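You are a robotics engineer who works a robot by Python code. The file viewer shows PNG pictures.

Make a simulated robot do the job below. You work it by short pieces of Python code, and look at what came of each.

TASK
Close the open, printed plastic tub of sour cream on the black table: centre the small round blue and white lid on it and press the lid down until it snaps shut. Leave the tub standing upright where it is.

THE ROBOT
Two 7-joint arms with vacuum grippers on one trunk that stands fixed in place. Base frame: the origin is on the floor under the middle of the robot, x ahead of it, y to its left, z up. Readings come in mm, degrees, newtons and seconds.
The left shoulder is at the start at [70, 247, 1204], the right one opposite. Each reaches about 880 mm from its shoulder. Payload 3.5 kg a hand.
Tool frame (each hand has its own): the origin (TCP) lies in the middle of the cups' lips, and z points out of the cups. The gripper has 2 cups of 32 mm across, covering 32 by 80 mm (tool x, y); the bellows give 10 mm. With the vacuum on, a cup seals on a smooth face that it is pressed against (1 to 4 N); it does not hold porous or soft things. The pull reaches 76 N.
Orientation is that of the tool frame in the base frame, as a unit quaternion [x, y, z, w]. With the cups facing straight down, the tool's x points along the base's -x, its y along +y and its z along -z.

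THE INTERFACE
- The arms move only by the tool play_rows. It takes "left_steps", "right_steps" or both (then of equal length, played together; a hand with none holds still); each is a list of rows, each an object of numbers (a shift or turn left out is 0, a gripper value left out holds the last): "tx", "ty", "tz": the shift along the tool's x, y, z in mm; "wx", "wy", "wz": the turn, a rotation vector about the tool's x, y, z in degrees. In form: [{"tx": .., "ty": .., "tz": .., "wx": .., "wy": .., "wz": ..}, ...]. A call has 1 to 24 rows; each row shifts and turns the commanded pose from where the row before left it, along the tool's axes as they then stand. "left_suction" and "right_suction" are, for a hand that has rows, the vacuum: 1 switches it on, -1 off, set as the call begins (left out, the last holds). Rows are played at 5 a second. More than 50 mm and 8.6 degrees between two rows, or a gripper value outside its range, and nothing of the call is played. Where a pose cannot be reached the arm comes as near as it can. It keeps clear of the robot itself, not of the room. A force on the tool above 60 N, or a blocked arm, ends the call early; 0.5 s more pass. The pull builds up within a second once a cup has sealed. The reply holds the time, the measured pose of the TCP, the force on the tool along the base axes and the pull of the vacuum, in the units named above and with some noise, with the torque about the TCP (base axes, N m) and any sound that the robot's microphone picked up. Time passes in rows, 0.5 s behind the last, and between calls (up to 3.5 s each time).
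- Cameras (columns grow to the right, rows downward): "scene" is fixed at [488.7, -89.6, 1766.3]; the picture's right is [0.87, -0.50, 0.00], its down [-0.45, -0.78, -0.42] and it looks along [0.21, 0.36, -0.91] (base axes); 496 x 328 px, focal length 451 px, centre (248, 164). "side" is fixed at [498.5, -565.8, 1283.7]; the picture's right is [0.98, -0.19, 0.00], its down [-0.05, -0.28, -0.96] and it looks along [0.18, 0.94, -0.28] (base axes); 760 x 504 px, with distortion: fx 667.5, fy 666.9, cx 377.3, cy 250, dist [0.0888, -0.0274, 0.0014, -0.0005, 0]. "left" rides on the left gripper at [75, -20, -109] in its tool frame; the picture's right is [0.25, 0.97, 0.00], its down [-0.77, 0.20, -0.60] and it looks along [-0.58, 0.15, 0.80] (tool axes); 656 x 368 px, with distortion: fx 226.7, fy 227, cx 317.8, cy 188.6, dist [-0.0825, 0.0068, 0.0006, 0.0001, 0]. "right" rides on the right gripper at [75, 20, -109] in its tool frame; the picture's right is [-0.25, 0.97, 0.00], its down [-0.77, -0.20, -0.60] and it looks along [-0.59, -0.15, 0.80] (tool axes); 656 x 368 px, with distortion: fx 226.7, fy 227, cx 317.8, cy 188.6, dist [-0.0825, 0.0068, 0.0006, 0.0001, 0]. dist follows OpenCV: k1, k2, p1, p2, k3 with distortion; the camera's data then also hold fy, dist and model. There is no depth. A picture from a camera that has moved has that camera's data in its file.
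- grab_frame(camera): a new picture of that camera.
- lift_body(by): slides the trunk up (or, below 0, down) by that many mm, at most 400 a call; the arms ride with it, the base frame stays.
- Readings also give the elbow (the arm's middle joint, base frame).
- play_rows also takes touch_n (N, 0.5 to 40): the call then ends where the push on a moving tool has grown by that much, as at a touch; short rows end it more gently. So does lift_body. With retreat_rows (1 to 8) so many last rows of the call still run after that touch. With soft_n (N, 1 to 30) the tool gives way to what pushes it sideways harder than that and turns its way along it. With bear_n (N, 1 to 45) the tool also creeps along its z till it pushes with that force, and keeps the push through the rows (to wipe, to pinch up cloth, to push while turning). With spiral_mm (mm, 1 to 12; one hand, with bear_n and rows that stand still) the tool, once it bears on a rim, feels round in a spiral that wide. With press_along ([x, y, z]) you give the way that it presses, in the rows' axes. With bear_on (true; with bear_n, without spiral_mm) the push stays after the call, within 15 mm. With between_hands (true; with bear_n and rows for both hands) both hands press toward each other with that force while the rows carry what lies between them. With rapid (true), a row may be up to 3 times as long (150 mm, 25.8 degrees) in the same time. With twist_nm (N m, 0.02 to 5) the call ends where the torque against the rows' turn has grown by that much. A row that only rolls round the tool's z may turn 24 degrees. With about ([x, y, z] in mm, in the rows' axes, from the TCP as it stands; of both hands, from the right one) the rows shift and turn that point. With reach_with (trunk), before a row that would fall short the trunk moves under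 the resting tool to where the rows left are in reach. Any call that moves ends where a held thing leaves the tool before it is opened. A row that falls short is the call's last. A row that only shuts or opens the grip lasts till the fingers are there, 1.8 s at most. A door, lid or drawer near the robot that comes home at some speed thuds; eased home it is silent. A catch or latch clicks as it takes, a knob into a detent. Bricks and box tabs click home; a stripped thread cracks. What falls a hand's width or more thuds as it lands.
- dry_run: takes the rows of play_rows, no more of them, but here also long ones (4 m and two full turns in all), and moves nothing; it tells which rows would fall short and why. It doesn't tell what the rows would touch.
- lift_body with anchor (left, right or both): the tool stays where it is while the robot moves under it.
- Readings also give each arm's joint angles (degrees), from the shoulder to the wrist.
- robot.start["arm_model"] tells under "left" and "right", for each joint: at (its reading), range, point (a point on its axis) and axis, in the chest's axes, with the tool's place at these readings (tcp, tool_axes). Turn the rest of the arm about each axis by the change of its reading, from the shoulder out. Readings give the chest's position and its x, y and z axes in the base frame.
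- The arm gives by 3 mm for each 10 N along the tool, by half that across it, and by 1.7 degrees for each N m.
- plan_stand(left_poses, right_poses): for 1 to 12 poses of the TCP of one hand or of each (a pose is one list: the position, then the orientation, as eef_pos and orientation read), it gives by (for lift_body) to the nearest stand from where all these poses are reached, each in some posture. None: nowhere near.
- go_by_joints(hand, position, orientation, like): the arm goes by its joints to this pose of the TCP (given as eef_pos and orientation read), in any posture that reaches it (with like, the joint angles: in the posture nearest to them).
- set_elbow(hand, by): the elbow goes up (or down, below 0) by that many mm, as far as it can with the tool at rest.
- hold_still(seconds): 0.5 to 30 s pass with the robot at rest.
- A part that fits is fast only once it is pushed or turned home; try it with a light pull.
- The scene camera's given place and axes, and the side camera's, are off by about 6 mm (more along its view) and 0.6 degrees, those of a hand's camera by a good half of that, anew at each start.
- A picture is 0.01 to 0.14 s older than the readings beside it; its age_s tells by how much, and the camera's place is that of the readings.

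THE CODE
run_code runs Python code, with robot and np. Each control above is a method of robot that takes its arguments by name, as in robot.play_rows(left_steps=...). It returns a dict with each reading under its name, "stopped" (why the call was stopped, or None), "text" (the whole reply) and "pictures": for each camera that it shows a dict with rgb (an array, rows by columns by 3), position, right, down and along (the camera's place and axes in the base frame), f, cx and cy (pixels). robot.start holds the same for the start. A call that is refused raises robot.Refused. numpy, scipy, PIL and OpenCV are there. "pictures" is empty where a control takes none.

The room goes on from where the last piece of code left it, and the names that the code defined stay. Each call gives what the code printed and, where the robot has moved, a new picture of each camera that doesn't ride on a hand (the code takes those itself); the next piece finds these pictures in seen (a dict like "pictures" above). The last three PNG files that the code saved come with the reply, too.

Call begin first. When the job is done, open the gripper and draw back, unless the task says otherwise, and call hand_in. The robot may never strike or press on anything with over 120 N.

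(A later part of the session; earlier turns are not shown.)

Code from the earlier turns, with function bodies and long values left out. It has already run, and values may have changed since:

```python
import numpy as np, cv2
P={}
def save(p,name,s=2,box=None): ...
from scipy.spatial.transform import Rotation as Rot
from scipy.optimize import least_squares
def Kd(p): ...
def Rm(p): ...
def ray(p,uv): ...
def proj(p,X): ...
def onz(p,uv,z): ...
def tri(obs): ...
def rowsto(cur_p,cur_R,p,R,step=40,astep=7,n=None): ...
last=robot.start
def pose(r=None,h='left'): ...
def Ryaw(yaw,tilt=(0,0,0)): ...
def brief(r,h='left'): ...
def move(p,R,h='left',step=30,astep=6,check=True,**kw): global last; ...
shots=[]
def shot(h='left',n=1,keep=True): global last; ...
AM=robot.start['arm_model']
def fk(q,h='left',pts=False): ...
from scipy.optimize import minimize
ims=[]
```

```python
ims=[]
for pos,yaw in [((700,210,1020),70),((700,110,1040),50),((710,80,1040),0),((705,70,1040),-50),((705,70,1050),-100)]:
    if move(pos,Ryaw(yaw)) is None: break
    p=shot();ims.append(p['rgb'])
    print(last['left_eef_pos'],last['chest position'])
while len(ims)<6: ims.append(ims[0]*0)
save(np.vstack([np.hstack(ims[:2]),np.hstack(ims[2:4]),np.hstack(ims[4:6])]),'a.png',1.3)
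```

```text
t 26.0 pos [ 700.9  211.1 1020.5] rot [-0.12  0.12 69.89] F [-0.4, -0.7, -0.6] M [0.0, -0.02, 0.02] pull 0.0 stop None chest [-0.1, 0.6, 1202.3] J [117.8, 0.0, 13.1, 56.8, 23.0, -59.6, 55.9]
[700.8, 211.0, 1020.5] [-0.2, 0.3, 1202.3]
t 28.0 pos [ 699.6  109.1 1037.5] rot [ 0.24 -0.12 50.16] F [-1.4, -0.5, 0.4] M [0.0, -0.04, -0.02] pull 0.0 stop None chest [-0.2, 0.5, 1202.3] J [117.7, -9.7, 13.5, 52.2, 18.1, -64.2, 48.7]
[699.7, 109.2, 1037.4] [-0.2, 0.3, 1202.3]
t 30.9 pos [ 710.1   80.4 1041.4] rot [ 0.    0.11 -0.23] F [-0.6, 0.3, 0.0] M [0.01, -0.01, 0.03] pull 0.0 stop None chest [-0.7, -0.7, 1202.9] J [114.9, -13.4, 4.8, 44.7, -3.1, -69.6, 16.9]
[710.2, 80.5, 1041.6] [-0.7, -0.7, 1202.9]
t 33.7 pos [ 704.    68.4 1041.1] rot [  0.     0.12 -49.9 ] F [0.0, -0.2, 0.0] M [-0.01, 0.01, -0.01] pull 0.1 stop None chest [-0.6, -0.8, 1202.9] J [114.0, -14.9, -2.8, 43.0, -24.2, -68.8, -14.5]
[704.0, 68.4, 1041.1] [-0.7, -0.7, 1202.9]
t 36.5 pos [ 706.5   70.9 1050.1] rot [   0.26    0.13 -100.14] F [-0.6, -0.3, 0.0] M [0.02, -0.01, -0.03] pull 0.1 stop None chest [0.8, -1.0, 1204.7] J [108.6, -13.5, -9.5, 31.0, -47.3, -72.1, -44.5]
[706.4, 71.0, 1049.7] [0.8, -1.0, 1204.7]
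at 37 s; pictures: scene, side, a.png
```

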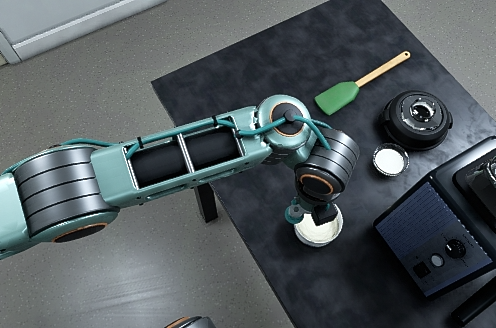

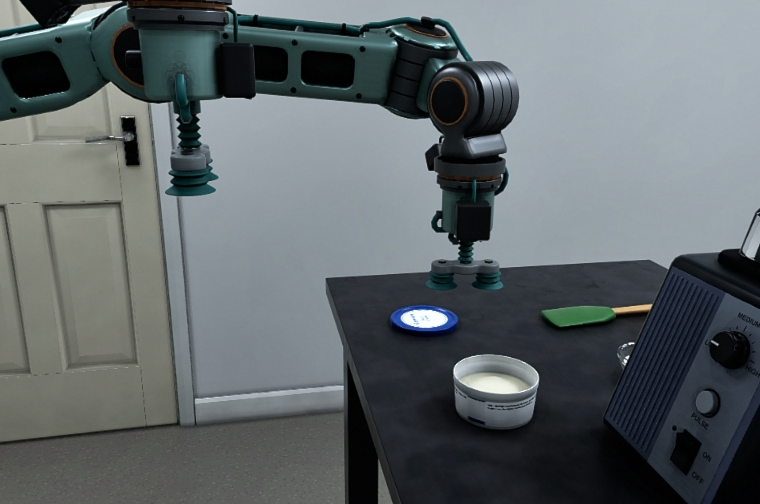

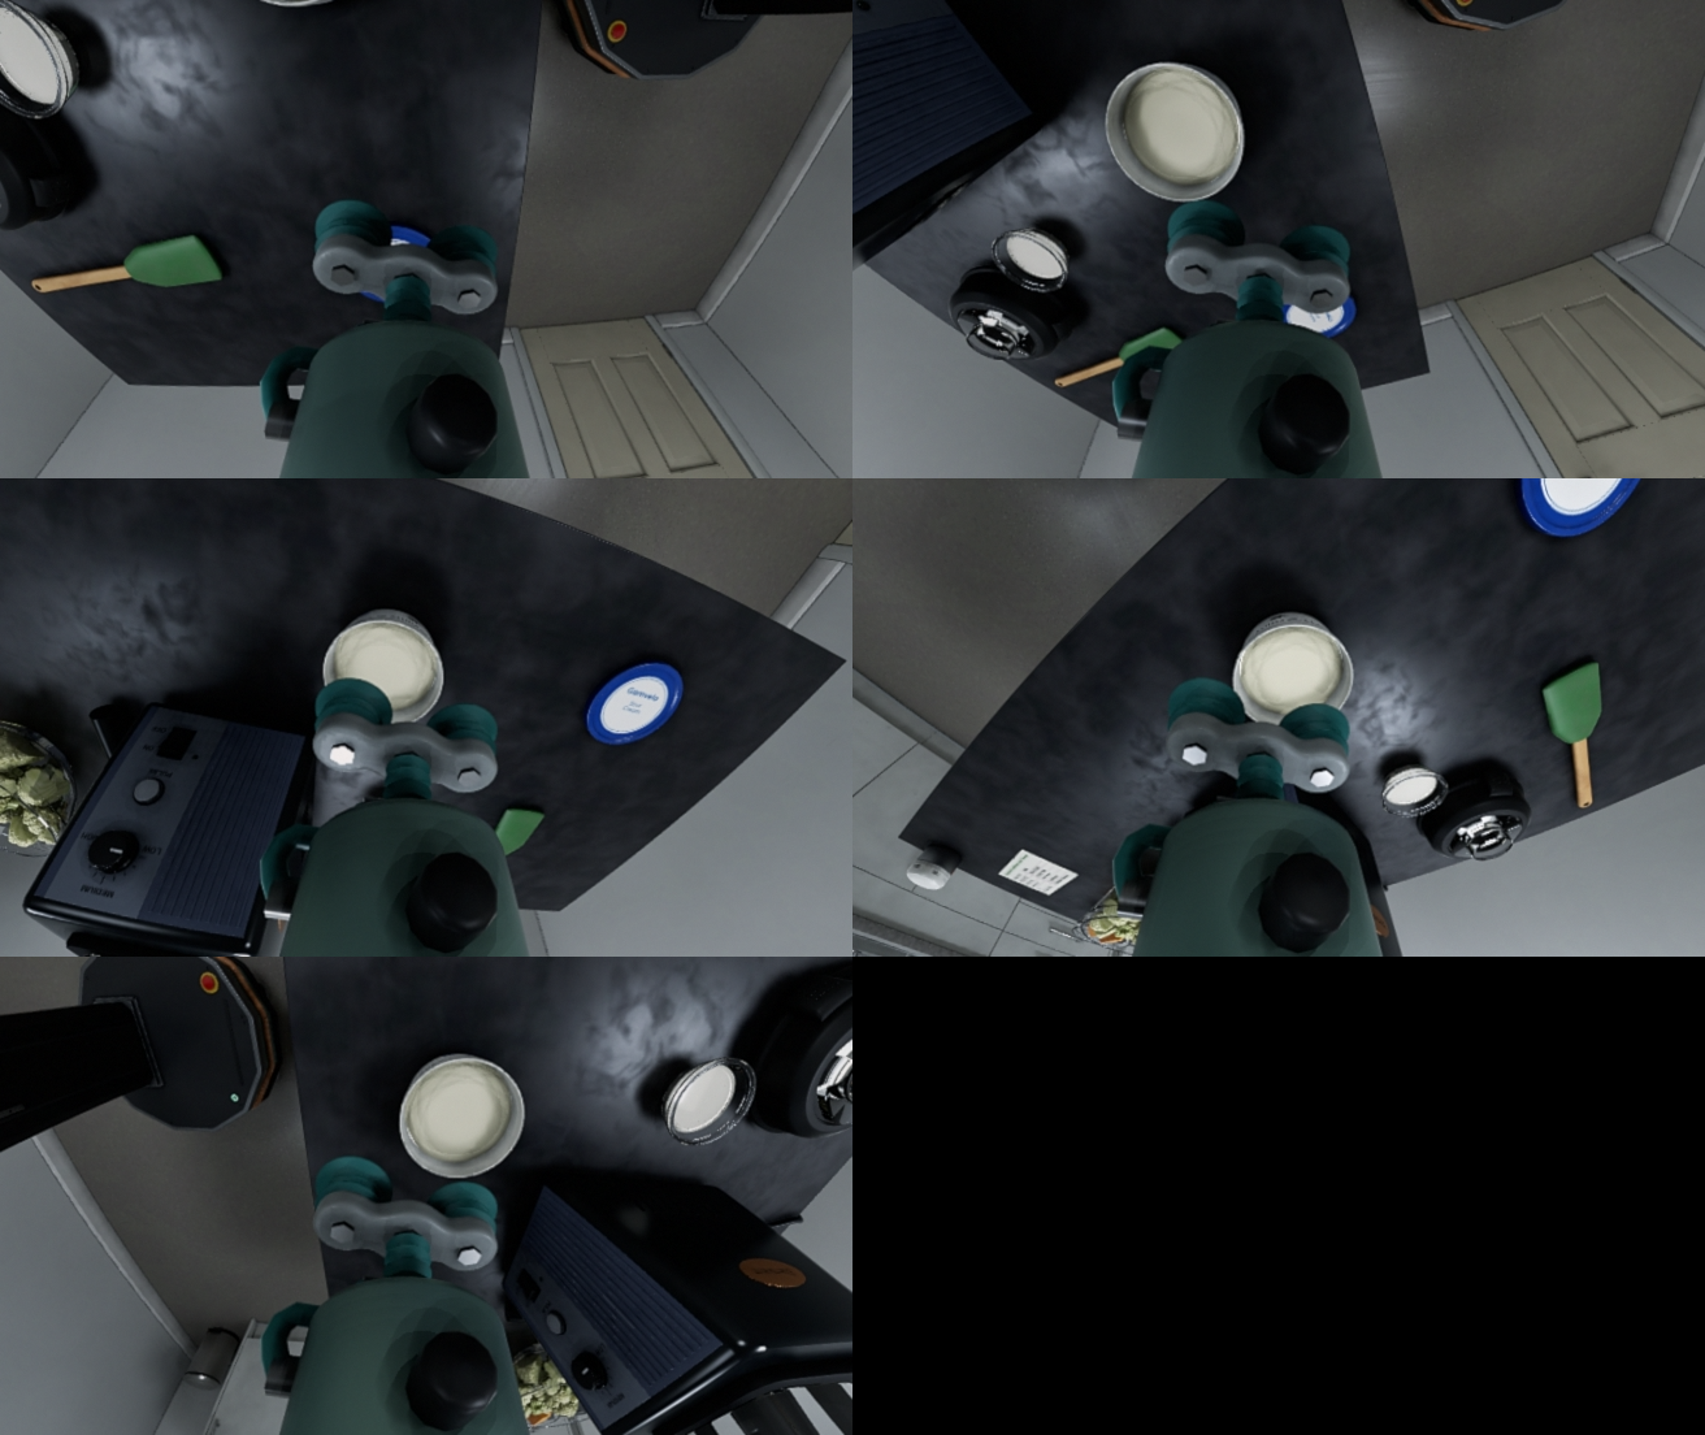

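```python
from scipy import ndimage as ndi
gm=np.zeros((368,656),np.uint8)
cv2.fillPoly(gm,[np.array([(238,175),(246,155),(268,149),(292,155),(305,173),(306,186),(326,186),(334,174),(355,169),(376,174),(387,190),(386,232),(372,245),(372,258),(392,285),(412,368),(212,368),(198,340),(196,295),(215,266),(243,262),(265,245),(292,240),(292,228),(255,230),(238,212)])],1)
gm=gm>0
def samp(img,uv): return ndi.map_coordinates(img,[uv[...,1],uv[...,0]],order=1,mode='nearest')
def circ(c,r,th): return np.c_[c[0]+r*np.cos(th),c[1]+r*np.sin(th),np.full(len(th),c[2])]
def camcorr(p,m):
    # m: 6-vector mount correction in the tool frame (mm, deg)
    q=dict(p);Rt=p['R']
    q['position']=np.array(p['position'])+Rt.apply(m[:3])
    D=Rot.from_rotvec(Rt.apply(np.radians(m[3:6])))
    for k in ['right','down','along']: q[k]=D.apply(p[k])
    return q
def lid_edges(p,c,r):
    rgb=p['rgb'].astype(float)
    cen=proj(p,c)[0]
    blue=(rgb[...,2]-rgb[...,0]>45)
    white=(rgb[...,0]>130)&(~gm)
    lab,n=ndi.label(ndi.binary_fill_holes(ndi.binary_closing(white,iterations=2)))
    u,v=int(round(cen[0])),int(round(cen[1]))
    if not(0<=u<656 and -40<=v<368): return np.zeros((0,2))
    v=max(v,4)
    if lab[v,u]==0: return np.zeros((0,2))
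    m=(lab==lab[v,u]).astype(np.uint8)
    cs=cv2.findContours(m,cv2.RETR_EXTERNAL,cv2.CHAIN_APPROX_NONE)[0][0][:,0].astype(float)
    out=[]
    for pt in cs:
        if pt[1]<5 or gm[int(pt[1]),int(pt[0])]: continue
        X=onz(p,pt,c[2])[0];d=X-c;d/=np.linalg.norm(d)
        t=np.array([-d[1],d[0],0]);tv=proj(p,X+t)[0]-proj(p,X)[0];nv=np.array([tv[1],-tv[0]]);nv/=np.linalg.norm(nv)
        if nv@(pt-cen)<0: nv=-nv
        s=np.arange(-3,4,0.1);uv=pt+s[:,None]*nv
        if gm[np.clip(uv[:,1].astype(int),0,367),np.clip(uv[:,0].astype(int),0,655)].any(): continue
        if not blue[int(round(uv[-1,1])),int(round(uv[-1,0]))]: continue
        g=samp(rgb[...,0],uv);hi=np.percentile(rgb[...,0][m>0],70);lo=g[-8:].mean();th=(hi+lo)/2
        k=np.where(g>th)[0]
        if len(k)==0 or k[-1]==len(s)-1: continue
        k=k[-1];f=(g[k]-th)/(g[k]-g[k+1]);out.append(uv[k]+f*0.1*nv)
    return np.array(out).reshape(-1,2)
LE=[lid_edges(p,np.array([732,324,904.]),33) for p in shots]
print([len(e) for e in LE])
def res_c(p,e,c,r):
    X=onz(p,e,c[2]);d=np.linalg.norm(X-p['position'],axis=1)
    return (np.linalg.norm(X[:,:2]-c[:2],axis=1)-r)*227/d
for i,(p,e) in enumerate(zip(shots,LE)):
    if len(e)>30:
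        r=least_squares(lambda x:res_c(p,e,np.r_[x[:2],904],x[2]),[732,324,33],loss='soft_l1',f_scale=.3);print(i,np.round(r.x,1),np.round(np.std(r.fun),2))
def f(x):
    return np.concatenate([res_c(camcorr(p,x[4:10]),e,x[:3],x[3]) for p,e in zip(shots,LE) if len(e)>30]+[x[4:7]/3*2,x[7:10]/.35*2])
r=least_squares(f,[732,324,904,33,0,0,0,0,0,0],loss='soft_l1',f_scale=.5);print(np.round(r.x,2),np.std(r.fun));x1=r.x
for i,(p,e) in enumerate(zip(shots,LE)):
    if len(e)>30:
        q=camcorr(p,x1[4:])
        r=least_squares(lambda x:res_c(q,e,np.r_[x[:2],x1[2]],x[2]),[732,324,33],loss='soft_l1',f_scale=.3);print(i,np.round(r.x,1),np.round(np.std(r.fun),2))
```

```text
[124, 148, 205, 0, 95, 221, 190, 176, 176, 0, 0, 130, 68, 0]
0 [736.2 324.5  36.1] 0.12
1 [737.8 328.1  36.2] 0.16
2 [731.8 320.2  35.8] 0.09
4 [725.3 321.1  35.7] 0.03
5 [726.1 316.4  35.9] 0.08
6 [732.  313.3  36.1] 0.08
7 [736.1 318.6  36. ] 0.08
8 [733.6 323.7  36.1] 0.09
11 [736.1 329.   36. ] 0.12
12 [732.2 323.4  35.5] 0.04
[ 7.3022e+02  3.1907e+02  9.1082e+02  3.4310e+01 -1.9300e+00  3.3300e+00
  3.0000e-01  3.1000e-01  1.2000e+00  4.1000e-01] 0.49973122636443756
0 [728.9 319.6  34.2] 0.11
1 [731.3 319.3  34.1] 0.15
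2 [729.7 318.7  34.5] 0.11
4 [730.3 319.7  34.6] 0.03
5 [730.1 319.1  34.3] 0.1
6 [730.4 318.9  34.2] 0.12
7 [730.2 319.8  34.2] 0.12
8 [730.2 318.7  34.4] 0.13
11 [730.5 319.   34.2] 0.11
12 [730.7 320.9  34.7] 0.03
at 37 s; pictures: none, as the robot has not moved
```

```python
def tub_edges(p,c,r,W=5,full=False):
    g=p['rgb'].astype(float).mean(2)
    th=np.linspace(0,2*np.pi,180,endpoint=False);X=circ(c,r,th);uv=proj(p,X)
    out=[]
    for t,x,pt in zip(th,X,uv):
        nrm=np.array([np.cos(t),np.sin(t),0]);v=x-p['position'];v/=np.linalg.norm(v)
        if v@p['along']<0.3: continue
        if not full and nrm@v<-0.03: continue   # wall visible outside the rim there
        tv=proj(p,x+np.array([-nrm[1],nrm[0],0]))[0]-pt;nv=np.array([tv[1],-tv[0]]);nv/=np.linalg.norm(nv)
        if nv@(proj(p,x+nrm)[0]-pt)<0: nv=-nv
        s=np.arange(-W,W+.01,0.1);q=pt+s[:,None]*nv
        if q.min()<1 or q[:,0].max()>g.shape[1]-2 or q[:,1].max()>g.shape[0]-2: continue
        if p.get('h')=='left' and gm[q[:,1].astype(int),q[:,0].astype(int)].any(): continue
        a=samp(g,q);d=-np.gradient(ndi.gaussian_filter1d(a,4))
        k=np.argmax(d)
        if k<10 or k>len(s)-11 or d[k]<2: continue
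        lo=a[min(k+20,len(s)-1)];hi=a[max(k-15,0):k].max();t2=(lo+hi)/2
        kk=np.where(a[:min(k+15,len(s)-1)]>t2)[0]
        if len(kk)==0: continue
        kk=kk[-1];fr=np.clip((a[kk]-t2)/(a[kk]-a[kk+1]+1e-9),0,1)
        out.append(q[kk]+fr*0.1*nv)
    return np.array(out).reshape(-1,2)
m=x1[4:]
print(tri([(camcorr(shots[0],m),(170.5,146.5)),(camcorr(shots[10],m),((1175-853)/1.3,131/1.3)),(camcorr(shots[13],m),(461/1.3,(1117-957)/1.3))]))
tc=tri([(camcorr(shots[0],m),(170.5,146.5)),(camcorr(shots[10],m),((1175-853)/1.3,131/1.3)),(camcorr(shots[13],m),(461/1.3,(1117-957)/1.3))])[0];tr=46.5
def fitall(x0,sp=0.6,verbose=True):
    n=len(shots)
    def cam(x,i):
        q=camcorr(shots[i],x[8:14]);q['position']=q['position']+x[14+3*i:17+3*i];return q
    def f(x):
        o=[]
        for i in range(n):
            q=cam(x,i)
            if len(LE[i])>30: o.append(res_c(q,LE[i][::2],x[:3],x[3])/0.3*np.sqrt(20/len(LE[i])*2))
            if len(TE[i])>20: o.append(res_c(q,TE[i],x[4:7],x[7])/0.4*np.sqrt(15/len(TE[i])))
        return np.concatenate(o+[x[8:11]/3,x[11:14]/.5,x[14:]/sp])
    r=least_squares(f,np.r_[x0[:14],np.zeros(3*n)],loss='soft_l1',f_scale=1.5)
    sd=np.sqrt(np.diag(np.linalg.inv(r.jac.T@r.jac)))
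    if verbose:
        print('lid',np.round(r.x[:4],2),np.round(sd[:4],2),'\ntub',np.round(r.x[4:8],2),np.round(sd[4:8],2),'\nmount',np.round(r.x[8:14],2),np.round(sd[8:14],2),'cost',r.cost)
    return r.x,cam
xx=np.r_[x1[:4],tc,tr,m]
for W in (6,3):
    TE=[tub_edges(camcorr(p,xx[8:14]),xx[4:7],xx[7],W) for p in shots];print([len(e) for e in TE])
    xx,cam=fitall(xx)
print(np.round(xx[14:].reshape(-1,3),1))
def overlay(p,cs,s=5,box=None,pts=None):
    im=cv2.resize(p['rgb'],None,fx=s,fy=s,interpolation=cv2.INTER_CUBIC)
    for c,r,col in cs:
        uv=(proj(p,circ(c,r,np.linspace(0,2*np.pi,90)))+.5)*s-.5
        for u in uv: cv2.circle(im,(int(round(u[0])),int(round(u[1]))),1,col,-1)
    if pts is not None:
        for u in (pts+.5)*s-.5: cv2.circle(im,(int(round(u[0])),int(round(u[1]))),1,(0,255,0),-1)
    if box is not None:
        x0,y0,x1_,y1=[int(b) for b in box];im=im[max(y0,0)*s:y1*s,max(x0,0)*s:x1_*s]
    return im
def crop(p,c,cs,s=4,hw=70,pts=None):
    u=proj(p,c)[0];u=np.clip(u,hw,[p['rgb'].shape[1]-hw,p['rgb'].shape[0]-hw]).astype(int)
    return overlay(p,cs,s,(u[0]-hw,u[1]-hw,u[0]+hw,u[1]+hw),pts)
ims=[crop(cam(xx,i),xx[4:7],[(xx[4:7],xx[7],(255,0,0))]) for i in (0,1,5,10,11,13)]
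save(np.vstack([np.hstack(ims[:3]),np.hstack(ims[3:])]),'a.png',1)
```

```text
(array([745.579029  ,  64.18369296, 936.25489544]), [array([2.5, 0.5]), array([1.1, 0.6]), array([-0.2,  3.2])])
[51, 29, 17, 8, 24, 31, 11, 11, 0, 0, 73, 39, 28, 115]
lid [730.05 319.19 912.14  34.31] [0.31 0.35 3.04 0.08] 
tub [745.04  66.85 948.72  46.34] [0.38 0.37 3.04 0.12] 
mount [-0.1   2.46  0.13  0.12  0.7   0.29] [0.46 0.36 3.   0.06 0.1  0.11] cost 30.766430250491254
[108, 78, 88, 12, 73, 88, 15, 20, 0, 1, 107, 42, 38, 115]
lid [730.08 319.15 912.2   34.32] [0.3  0.34 3.04 0.08] 
tub [744.7   66.92 949.86  46.08] [0.38 0.36 3.03 0.12] 
mount [-0.21  2.27  0.13  0.08  0.71  0.29] [0.4  0.33 3.   0.05 0.08 0.11] cost 28.459908379062508
[[ 1.1 -0.6 -0.1]
 [-0.9 -0.4 -0.2]
 [ 1.1  1.  -0.1]
 [ 0.   0.   0. ]
 [-0.3 -0.1 -0.6]
 [-0.  -0.1  0.4]
 [-0.1  0.1  0.3]
 [-0.  -0.5  0.6]
 [-0.1  0.8 -0.1]
 [-0.   0.  -0. ]
 [-0.5  0.2  0.7]
 [-0.3 -0.4 -0.3]
 [-0.1 -0.3 -0.3]
 [ 0.7  0.5 -0.2]]
at 37 s; pictures: a.png
```

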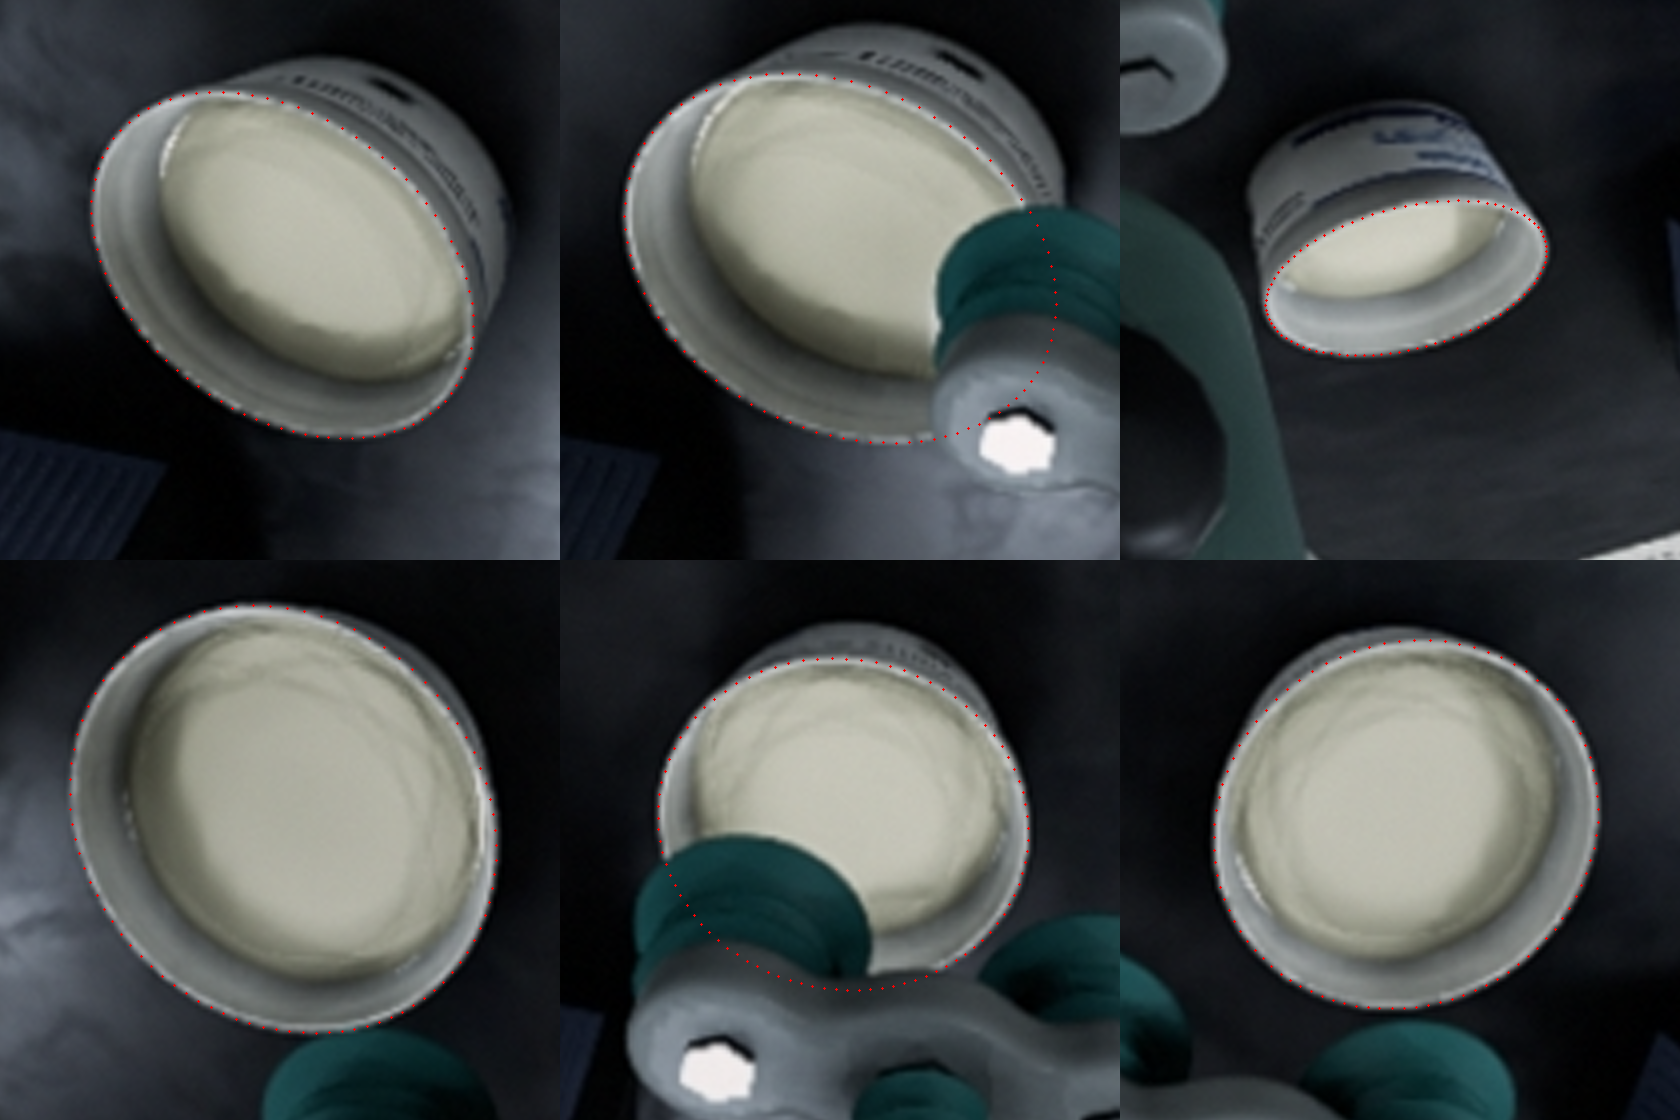

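```python
move((700,150,1070),Ryaw(-15))
last=robot.lift_body(by=-60);brief(last)
cp,cR=pose()
for x in (730,734,737,740,745):
    rows=rowsto(cp,cR,(x,68,955),Ryaw(-15),step=15)
    print(x,robot.dry_run(left_steps=rows)['text'])
for t in (1,2,3):
    rows=rowsto(cp,cR,(745,67,955),Ryaw(-15,tilt=(-t*np.sin(np.radians(15)),-t*np.cos(np.radians(15)),0)),step=15)
    print('tilt',t,robot.dry_run(left_steps=rows)['text'])
def rect(p,c,hw=55,s=6):
    g=np.arange(-hw,hw,1/s);X,Y=np.meshgrid(g,g)
    uv=proj(p,np.c_[c[0]-Y.ravel(),c[1]-X.ravel(),np.full(X.size,c[2])]).reshape(len(g),len(g),2).astype(np.float32)
    return cv2.remap(p['rgb'],uv[...,0],uv[...,1],cv2.INTER_CUBIC)
ims=[np.clip(rect(cam(xx,i),xx[:3])*1.6,0,255).astype(np.uint8) for i in (2,5,7,8)]
save(np.vstack([np.hstack(ims[:2]),np.hstack(ims[2:])]),'a.png',1)
```

```text
t 40.5 pos [ 699.4  149.3 1068.6] rot [ -0.34  -0.23 -14.95] F [0.3, 0.3, 1.4] M [0.01, -0.01, 0.02] pull 0.2 stop None chest [0.7, -0.9, 1204.7] J [121.6, -8.8, -3.3, 54.8, -18.6, -65.3, 7.9]
t 41.8 pos [ 699.1  148.9 1009.6] rot [ -0.34  -0.34 -15.06] F [0.0, 0.4, 0.0] M [0.0, 0.03, 0.02] pull 0.2 stop None chest [0.0, -0.3, 1145.2] J [121.4, -9.0, -4.5, 54.4, -21.2, -65.2, 9.8]
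730 every row is in reach
734 every row is in reach
737 every row is in reach
740 every row is in reach
745 left hand would fall short: row 8 (row 8: the arm is stretched; short by 7.0 mm and 0.0 degrees; no clear posture reaches the last pose from here; it does with the tool turned by [15.0, -26.0, 0.0] degrees about the base axes; with reach_with the robot looks for a place from which the rows are in reach)
tilt 1 left hand would fall short: row 8 (row 8: the arm is stretched; short by 4.0 mm and 0.0 degrees; no clear posture reaches the last pose from here; it does with the tool turned by [15.0, -26.0, 0.0] degrees about the base axes; with reach_with the robot looks for a place from which the rows are in reach)
tilt 2 every row is in reach
tilt 3 every row is in reach
at 42 s; pictures: scene, side, a.png
```

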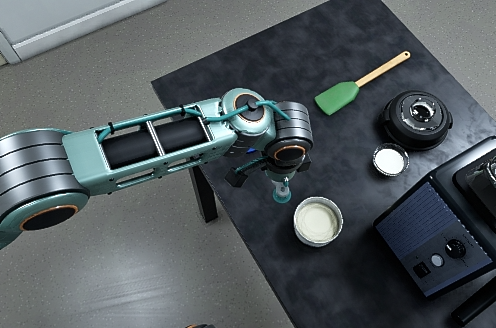

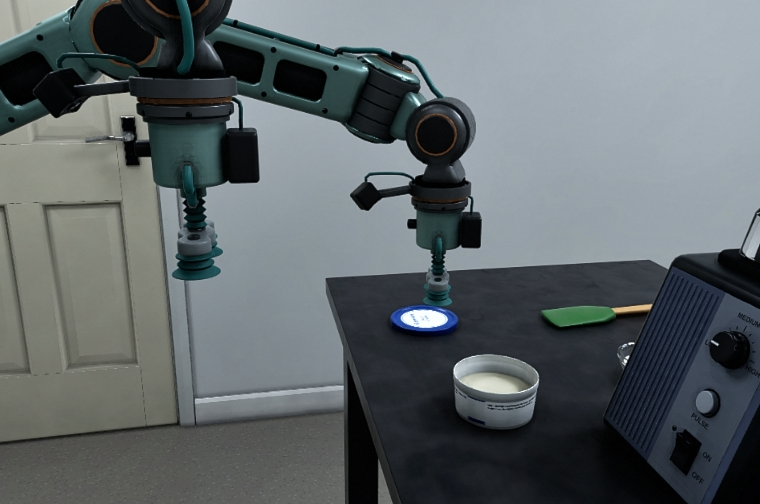

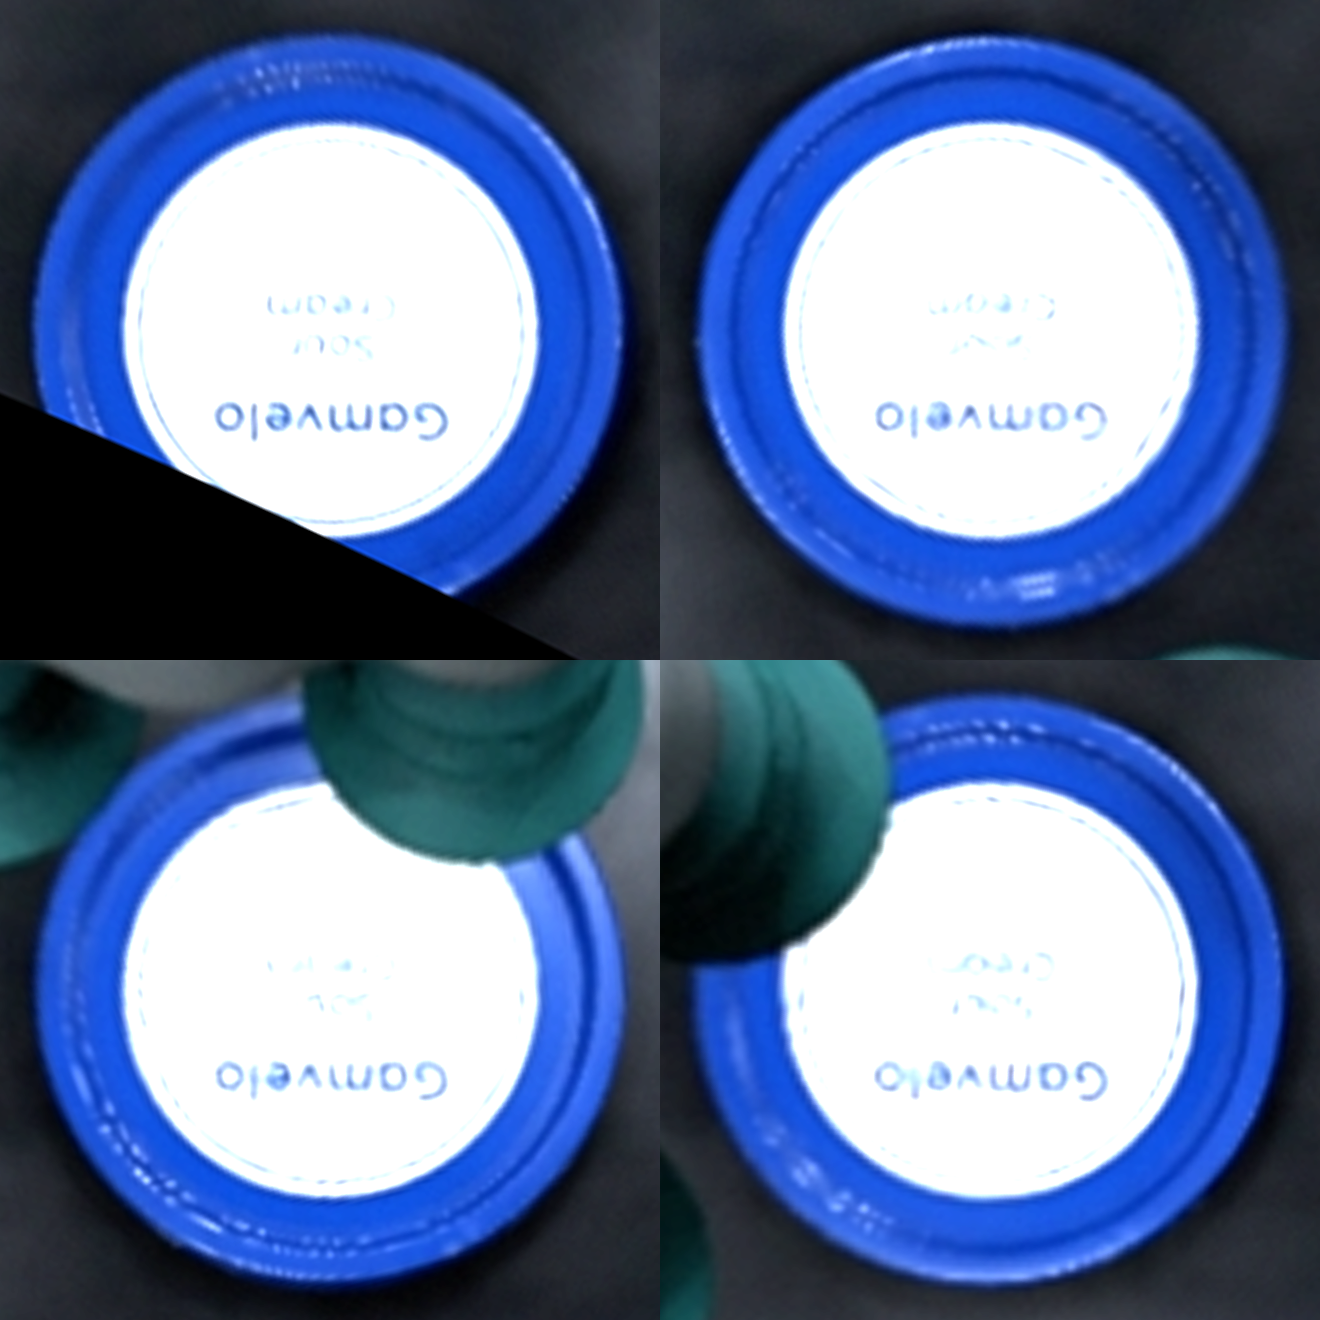

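```python
fw=np.array([np.cos(np.radians(15)),-np.sin(np.radians(15)),0])
lid=xx[:3].copy();tub=xx[4:7].copy();mount=xx[8:14].copy()
pk=lid-10*fw
move((pk[0],pk[1],990),Ryaw(-15))
move((pk[0],pk[1],935),Ryaw(-15),step=15)
p=shot(keep=False)
move((pk[0],pk[1],930),Ryaw(-15),step=15)
p=shot(keep=False);brief(last)
def fitlid(p,z=None,r=34.32,c0=None):
    q=camcorr(p,mount);c0=lid if c0 is None else c0
    e=lid_edges2(q,c0,r)
    if z is None:
        rr=least_squares(lambda x:res_c(q,e,x,r),c0,loss='soft_l1',f_scale=.3);c=rr.x
    else:
        rr=least_squares(lambda x:res_c(q,e,np.r_[x,z],r),c0[:2],loss='soft_l1',f_scale=.3);c=np.r_[rr.x,z]
    return c,e,np.std(rr.fun),q
def lid_edges2(p,c,r,W=6):
    rgb=p['rgb'].astype(float);g=rgb[...,0]
    th=np.linspace(0,2*np.pi,240,endpoint=False);X=circ(c,r,th);uv=proj(p,X);out=[]
    for t,x,pt in zip(th,X,uv):
        nrm=np.array([np.cos(t),np.sin(t),0])
        tv=proj(p,x+np.array([-nrm[1],nrm[0],0]))[0]-pt;nv=np.array([tv[1],-tv[0]]);nv/=np.linalg.norm(nv)
        if nv@(proj(p,x+nrm)[0]-pt)<0: nv=-nv
        s=np.arange(-W,W+.01,0.1);q=pt+s[:,None]*nv
        if q.min()<1 or q[:,0].max()>g.shape[1]-2 or q[:,1].max()>g.shape[0]-2: continue
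        if p.get('h')=='left' and gm[q[:,1].astype(int),q[:,0].astype(int)].any(): continue
        a=samp(g,q);b=samp(rgb[...,2],q)
        if b[-1]-a[-1]<30: continue
        hi=np.percentile(a,90);lo=a[-8:].mean()
        if hi-lo<40: continue
        t2=(hi+lo)/2;k=np.where(a>t2)[0][-1]
        if k>=len(s)-5: continue
        out.append(q[k]+(a[k]-t2)/(a[k]-a[k+1])*.1*nv)
    return np.array(out).reshape(-1,2)
c,e,sd,q=fitlid(p);print(c,len(e),sd, fitlid(p,z=lid[2])[0],'tcp',p['tcp'],'want',pk)
save(overlay(q,[(c,34.32,(255,0,0)),(c,48.7,(255,0,0))],4,(200,90,440,290),e),'a.png',1)
```

```text
t 43.4 pos [721.2 323.5 989.6] rot [ -0.11   0.34 -14.95] F [0.1, 0.3, -0.7] M [-0.01, -0.02, 0.01] pull 0.2 stop None chest [1.0, 1.9, 1145.0] J [114.8, 5.4, -11.9, 45.0, -24.1, -68.6, -2.4]
t 44.8 pos [720.8 322.2 937.5] rot [  0.34   0.   -15.06] F [0.0, -0.1, -0.5] M [-0.01, 0.04, 0.01] pull 0.0 stop None chest [0.2, -0.4, 1144.8] J [110.6, 4.3, -13.2, 46.4, -23.2, -62.6, -2.9]
t 46.1 pos [721.7 318.8 927.8] rot [ -0.34  -0.11 -14.7 ] F [-0.1, 0.2, 0.5] M [-0.02, -0.01, -0.01] pull 0.1 stop None chest [0.6, -0.1, 1144.8] J [110.0, 4.6, -12.7, 46.5, -23.1, -61.8, -2.7]
t 46.7 pos [721.6 318.9 927.9] rot [ -0.23  -0.11 -14.59] F [-0.4, 0.4, 0.2] M [-0.03, 0.01, 0.01] pull 0.1 stop None chest [0.5, -0.3, 1144.8] J [110.0, 4.6, -12.7, 46.4, -23.1, -61.8, -2.7]
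[730.08223681 320.28194589 912.63896995] 78 0.08133931309204241 [730.25162089 320.30773869 912.19748708] tcp [721.6 318.9 927.9] want [720.4161612  321.74315227 912.19748708]
at 47 s; pictures: scene, side, a.png
```

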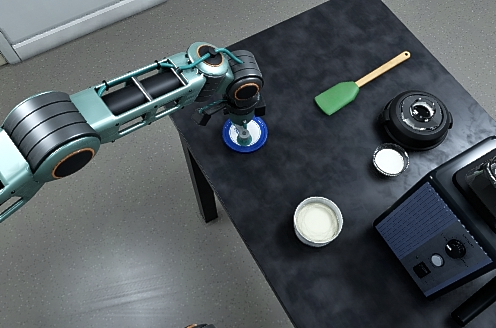

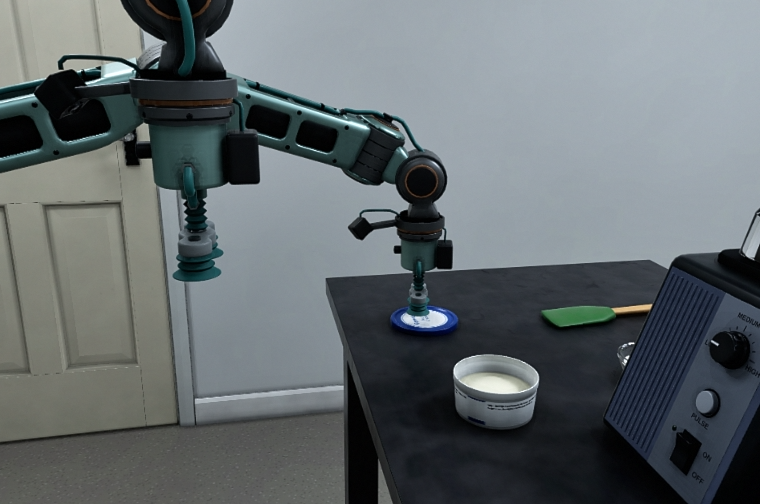

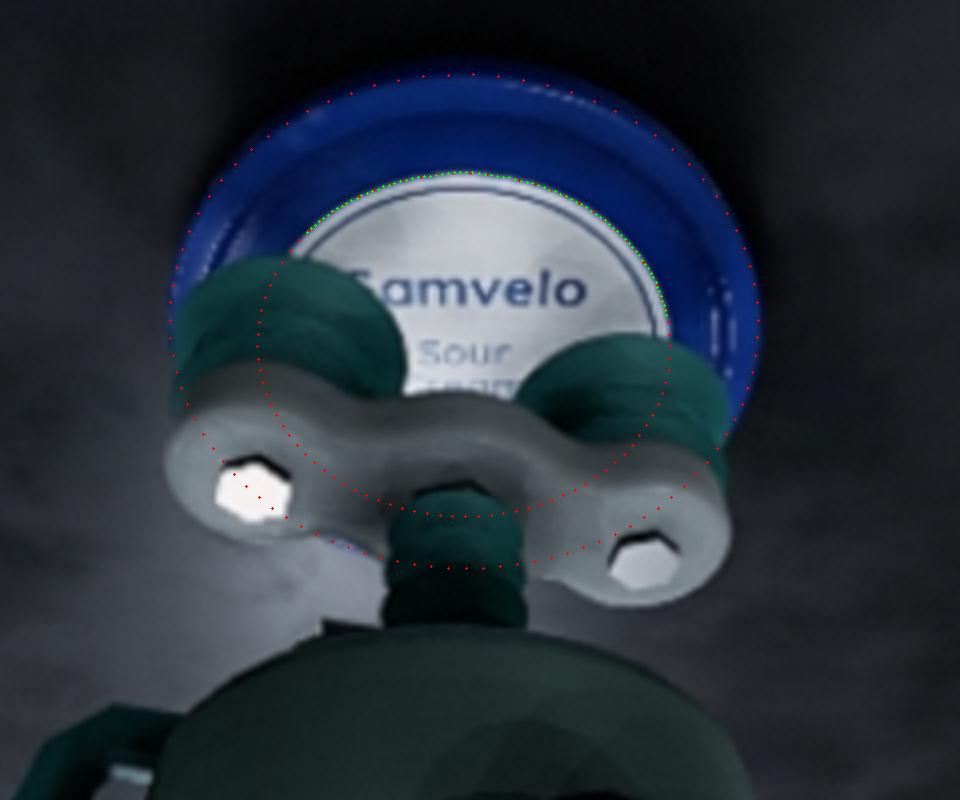

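```python
def lid_in_tool(p,z=None,c0=None):
    c,e,sd,q=fitlid(p,z=z,c0=c0)
    return p['R'].inv().apply(c-p['tcp']),c
print(lid_in_tool(p,lid[2]))
for k in range(2):
    c=fitlid(p,z=lid[2])[0];t=c-10*fw
    move((t[0],t[1],924),Ryaw(-15),step=2,check=False)
    p=shot(keep=False);brief(last);print('want',t,lid_in_tool(p,lid[2]))
```

```text
(array([-7.97882268,  3.60016784, 15.70918089]), array([730.25162089, 320.30773869, 912.19748708]))
t 47.7 pos [718.6 325.8 924.5] rot [  0.11  -0.34 -15.06] F [0.0, 0.2, 0.0] M [0.03, -0.02, 0.02] pull 0.0 stop None chest [0.5, -0.3, 1144.8] J [110.2, 4.5, -13.7, 47.4, -23.4, -60.6, -3.4]
t 48.3 pos [718.6 325.7 924.5] rot [  0.11  -0.34 -15.06] F [0.0, 0.3, 0.1] M [-0.02, 0.02, 0.01] pull 0.0 stop None chest [0.5, -0.3, 1144.8] J [110.2, 4.5, -13.7, 47.4, -23.4, -60.6, -3.4]
want [720.59236263 322.89592914 912.19748708] (array([-12.33118624,  -3.72693931,  12.3625794 ]), array([729.61584871, 318.91171206, 912.19748708]))
t 49.3 pos [721.1 320.  923.5] rot [ -0.11   0.46 -15.06] F [0.0, 0.1, -0.5] M [0.05, 0.03, 0.03] pull 0.0 stop None chest [0.7, -0.1, 1144.8] J [109.1, 4.7, -12.7, 45.3, -23.0, -62.5, -3.1]
t 49.9 pos [721.  320.1 923.8] rot [  0.     0.46 -15.06] F [-0.3, 0.4, -0.5] M [0.0, -0.02, 0.03] pull 0.1 stop None chest [0.5, -0.3, 1144.8] J [109.1, 4.7, -12.7, 45.4, -23.0, -62.5, -3.1]
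want [719.95659045 321.49990251 912.19748708] (array([-7.70769615,  0.96003256, 11.54072365]), array([728.60059641, 319.03643385, 912.19748708]))
at 50 s; pictures: scene, side
```

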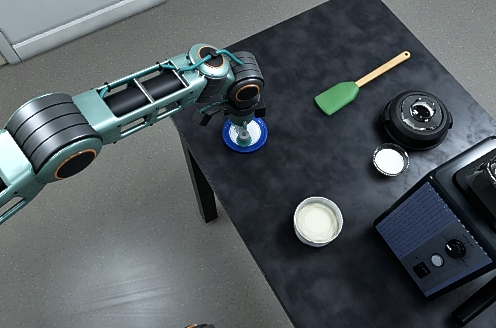

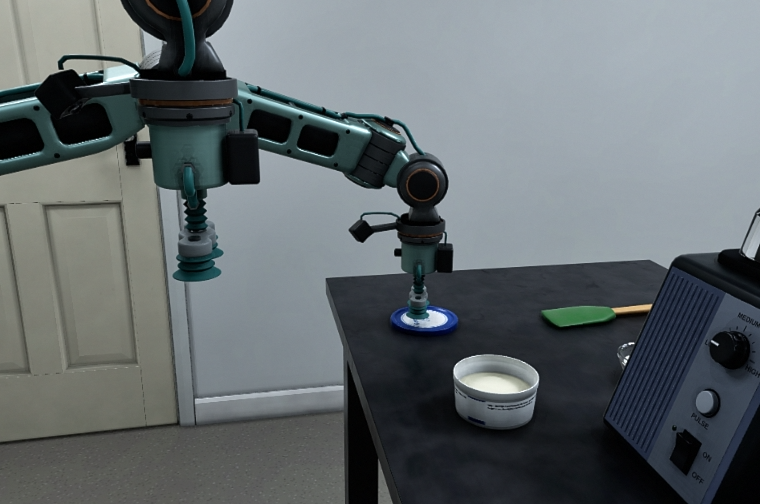

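```python
def step(rows,h='left',**kw):
    global last
    p0,Ra=pose(last,h)
    last=robot.play_rows(**{h+'_steps':rows},**kw)
    p1,Rb=pose(last,h)
    print('cmd',np.round([sum(r.get(k,0) for r in rows) for k in ('tx','ty','tz','wx','wy','wz')],2),'got',np.round(Ra.inv().apply(p1-p0),2),np.round(np.degrees((Ra.inv()*Rb).as_rotvec()),2),'pos',p1,'F',last[h+'_wrist_force'],'pull',last[h+'_pull'],last['stopped'])
    return last
for rows in ([{'tx':0}],[{'tx':0.5,'ty':0.3}],[{'tx':0.5,'ty':0.3}],[{'tx':0.5}],[{'tz':1}],[{'tz':1}]):
    step(rows);p=shot(keep=False);a,c=lid_in_tool(p,lid[2]);print('   lid in tool',np.round(a,2),np.round(c,1),np.round(np.degrees((p['R']*Ryaw(-15).inv()).as_rotvec()),2))
```

```text
cmd [0 0 0 0 0 0] got [ 0.1  -0.03  0.  ] [0. 0. 0.] pos [720.9 320.1 923.8] F [-0.3, 0.3, -0.3] pull 0.1 None
   lid in tool [-7.82  1.04 11.54] [728.6 319.1 912.2] [ 0.06  0.45 -0.06]
cmd [0.5 0.3 0.  0.  0.  0. ] got [0.7  1.06 0.3 ] [0. 0. 0.] pos [720.5 321.3 923.5] F [-0.4, 0.4, -0.5] pull 0.0 None
   lid in tool [-9.79  0.62 11.22] [730.1 319.3 912.2] [ 0.06  0.45 -0.06]
cmd [0.5 0.3 0.  0.  0.  0. ] got [0. 0. 0.] [0. 0. 0.] pos [720.6 321.2 923.5] F [-0.8, -0.7, -0.5] pull 0.1 None
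   lid in tool [-9.8   0.6  11.22] [730.1 319.2 912.2] [ 0.06  0.45 -0.06]
cmd [0.5 0.  0.  0.  0.  0. ] got [ 3.47 -1.03 -1.97] [0. 0. 0.] pos [717.  321.1 925.5] F [-0.1, 0.1, 0.3] pull 0.1 None
   lid in tool [-12.88   1.42  12.8 ] [729.9 319.2 912.2] [ 0.06  0.45 -0.06]
cmd [0 0 1 0 0 0] got [-1.06  0.38  2.39] [0. 0. 0.] pos [718.3 321.3 922.7] F [-0.6, 0.4, 0.2] pull 0.0 None
   lid in tool [-11.32   0.75  10.61] [729.3 319.1 912.2] [ 0.06  0.45 -0.06]
cmd [0 0 1 0 0 0] got [-0.3   0.08  1.3 ] [-0.    0.    0.11] pos [718.6 321.3 921.6] F [0.3, 0.8, 0.0] pull 0.1 None
   lid in tool [-12.36   0.54   9.2 ] [730.5 318.6 912.2] [ 0.06  0.45 -0.06]
at 57 s; pictures: scene, side
```

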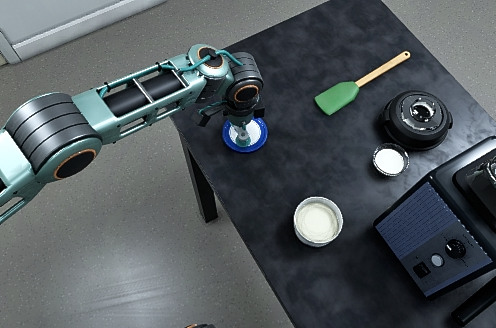

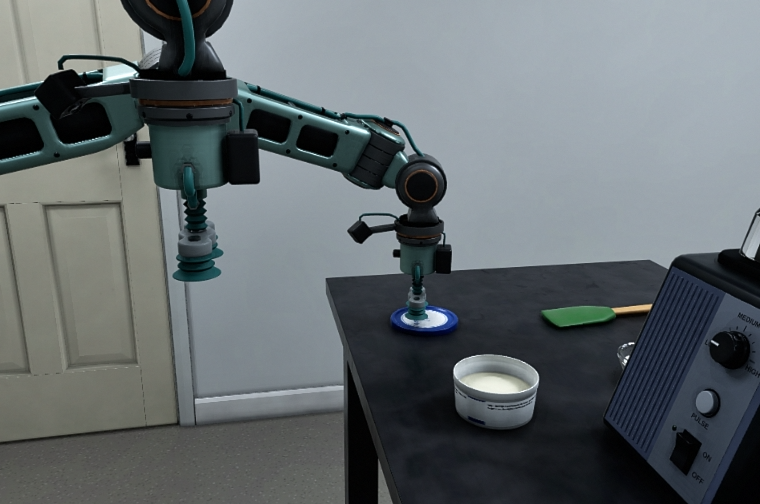

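```python
step([{'tx':-1.2,'ty':0.5,'wy':-0.6}])
p=shot(keep=False);a,c=lid_in_tool(p,lid[2]);print('   lid in tool',np.round(a,2),np.round(c,1),np.round(np.degrees((p['R']*Ryaw(-15).inv()).as_rotvec()),2))
step([{'tz':1.0}]*17,touch_n=2.5)
print(last['text'])
p=shot(keep=False);print(last['left_mean force']);a,c=lid_in_tool(p,lid[2]);print('   lid in tool',np.round(a,2),np.round(c,1),np.round(np.degrees((p['R']*Ryaw(-15).inv()).as_rotvec()),2),lid_in_tool(p))
save(p,'a.png',4,(190,90,450,290))
```

```text
cmd [-1.2  0.5  0.   0.  -0.6  0. ] got [-1.95 -0.3   0.48] [-0.32 -0.65 -0.  ] pos [720.3 320.5 921. ] F [-0.6, -0.2, 0.3] pull 0.0 None
   lid in tool [-9.7   1.61  8.94] [730.2 319.5 912.2] [ 0.2  -0.26 -0.06]
cmd [ 0.  0. 17.  0.  0.  0.] got [ 1.01  0.81 15.1 ] [0. 0. 0.] pos [719.7 321.5 906. ] F [0.5, 0.1, 2.8] pull 0.0 stopped in row 17 (left hand): the force on the tool changed by as much as was asked; the commanded pose now lies on the row's line, as far along as the tool got
time_s: 62.6
left_eef_pos: [719.7, 321.5, 906.0]
left_orientation: [0.131, 0.991, 0.002, 0.002]
left_wrist_force: [0.5, 0.1, 2.8]
left_moment: [-0.01, 0.03, 0.02]
left_pull: 0.0
left_joint angles: [107.9, 4.4, -13.3, 46.2, -22.7, -59.8, -3.4]
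left_elbow: [418.3, 279.0, 1229.2]
right_eef_pos: [452.8, -72.7, 1131.6]
right_orientation: [0.001, 1.0, 0.002, 0.0]
right_wrist_force: [-0.3, -0.1, -0.6]
right_moment: [-0.02, 0.05, -0.03]
right_pull: 0.0
right_joint angles: [152.5, 9.0, 50.6, 105.9, 46.6, -52.4, 5.6]
right_elbow: [255.1, -278.8, 1453.1]
left joints allow a turn about the tool's z of: [200.0, -250.0]
trunk travel left (down, up): [-641.0, 199.0]
chest position: [0.3, -0.4, 1144.8]
chest axes: [[1.0, 0.0, 0.0], [0.0, 1.0, 0.0], [0.0, 0.0, 1.0]]
stopped in row 17 (left hand): the force on the tool changed by as much as was asked; the commanded pose now lies on the row's line, as far along as the tool got
[0.41, 0.02, 2.09]
   lid in tool [-11.66  -0.1   -6.16] [730.9 318.4 912.2] [ 0.2  -0.26 -0.06] (array([-11.86050531,  -0.07149105,  -5.76779003]), array([731.10854784, 318.32921737, 911.80820734]))
at 63 s; pictures: scene, side, a.png
```

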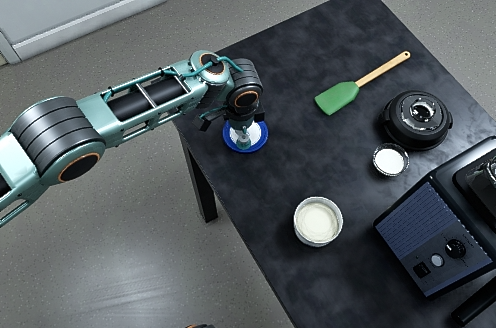

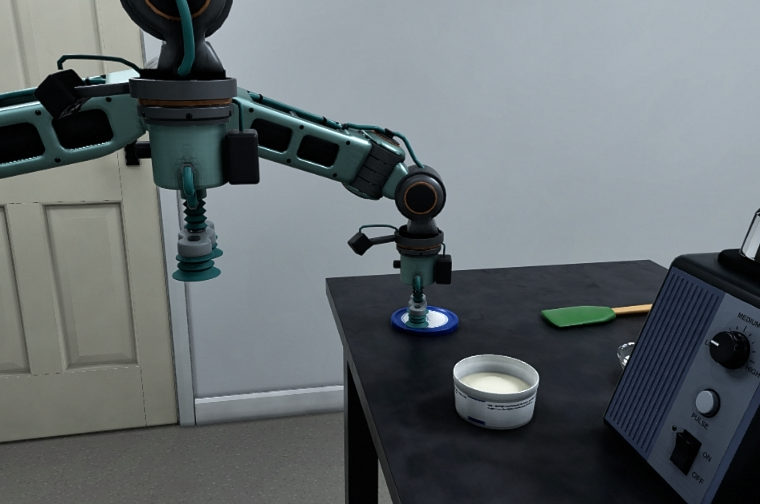

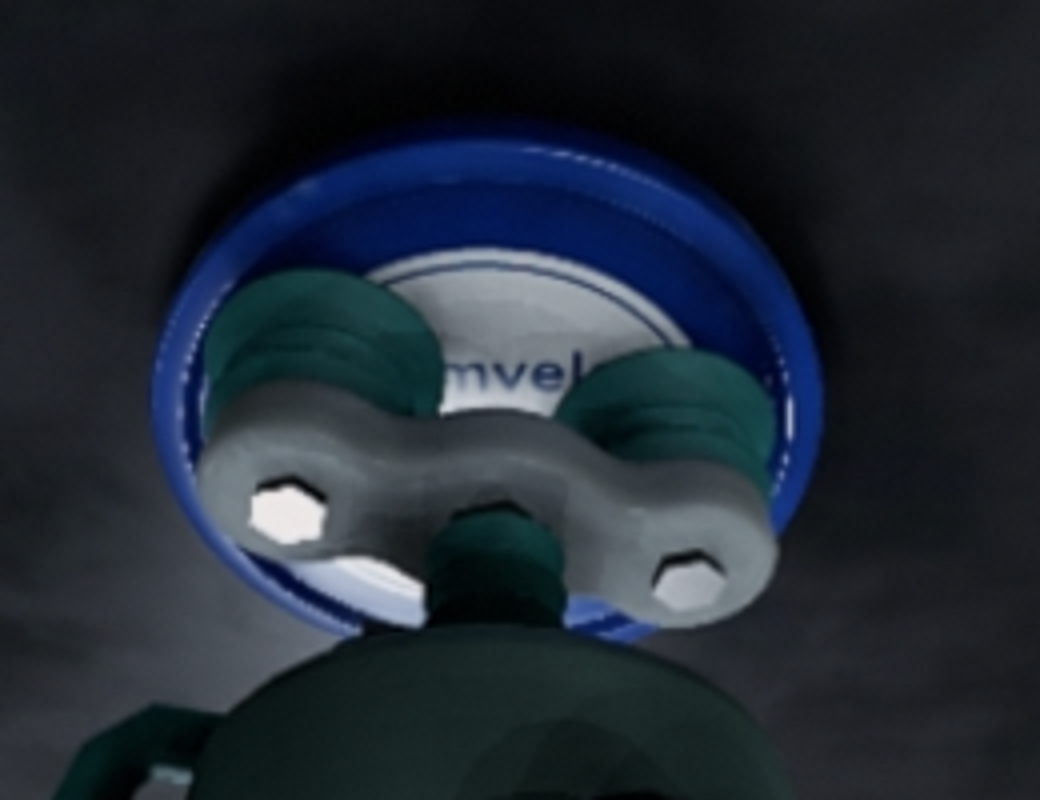

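```python
step([{'tz':0}]*5,left_suction=1)
p=shot(keep=False);print(last['text'])
a,c=lid_in_tool(p,lid[2]);print('   lid in tool',np.round(a,2),np.round(c,1),lid_in_tool(p))
save(p,'a.png',4,(190,90,450,290))
```

```text
cmd [0 0 0 0 0 0] got [-0.02 -0.1   0.3 ] [0. 0. 0.] pos [719.7 321.4 905.7] F [0.9, -0.2, -0.2] pull 75.9 None
time_s: 65.4
left_eef_pos: [719.7, 321.4, 905.7]
left_orientation: [0.131, 0.991, 0.002, 0.002]
left_wrist_force: [-0.5, -0.7, 0.2]
left_mean force: [-0.13, -0.02, 0.01]
left_moment: [0.04, -0.02, 0.04]
left_pull: 75.1
left_joint angles: [107.9, 4.4, -13.3, 46.1, -22.7, -59.8, -3.4]
left_elbow: [418.5, 280.4, 1224.1]
right_eef_pos: [452.8, -72.8, 1131.6]
right_orientation: [0.001, 1.0, 0.002, 0.0]
right_wrist_force: [0.2, 0.3, -0.3]
right_mean force: [0.06, -0.42, 0.18]
right_moment: [0.02, 0.02, 0.01]
right_pull: 0.2
right_joint angles: [152.5, 9.0, 50.6, 105.9, 46.6, -52.4, 5.6]
right_elbow: [255.1, -278.8, 1453.1]
trunk travel left (down, up): [-641.0, 199.0]
chest position: [0.3, -0.6, 1144.8]
chest axes: [[1.0, 0.0, 0.0], [0.0, 1.0, 0.0002], [0.0, -0.0002, 1.0]]
   lid in tool [-11.73  -0.12  -6.46] [731.  318.2 912.2] (array([-11.98461236,  -0.07953168,  -5.96272744]), array([731.22542638, 318.18853331, 911.70353277]))
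at 65 s; pictures: scene, side, a.png
```

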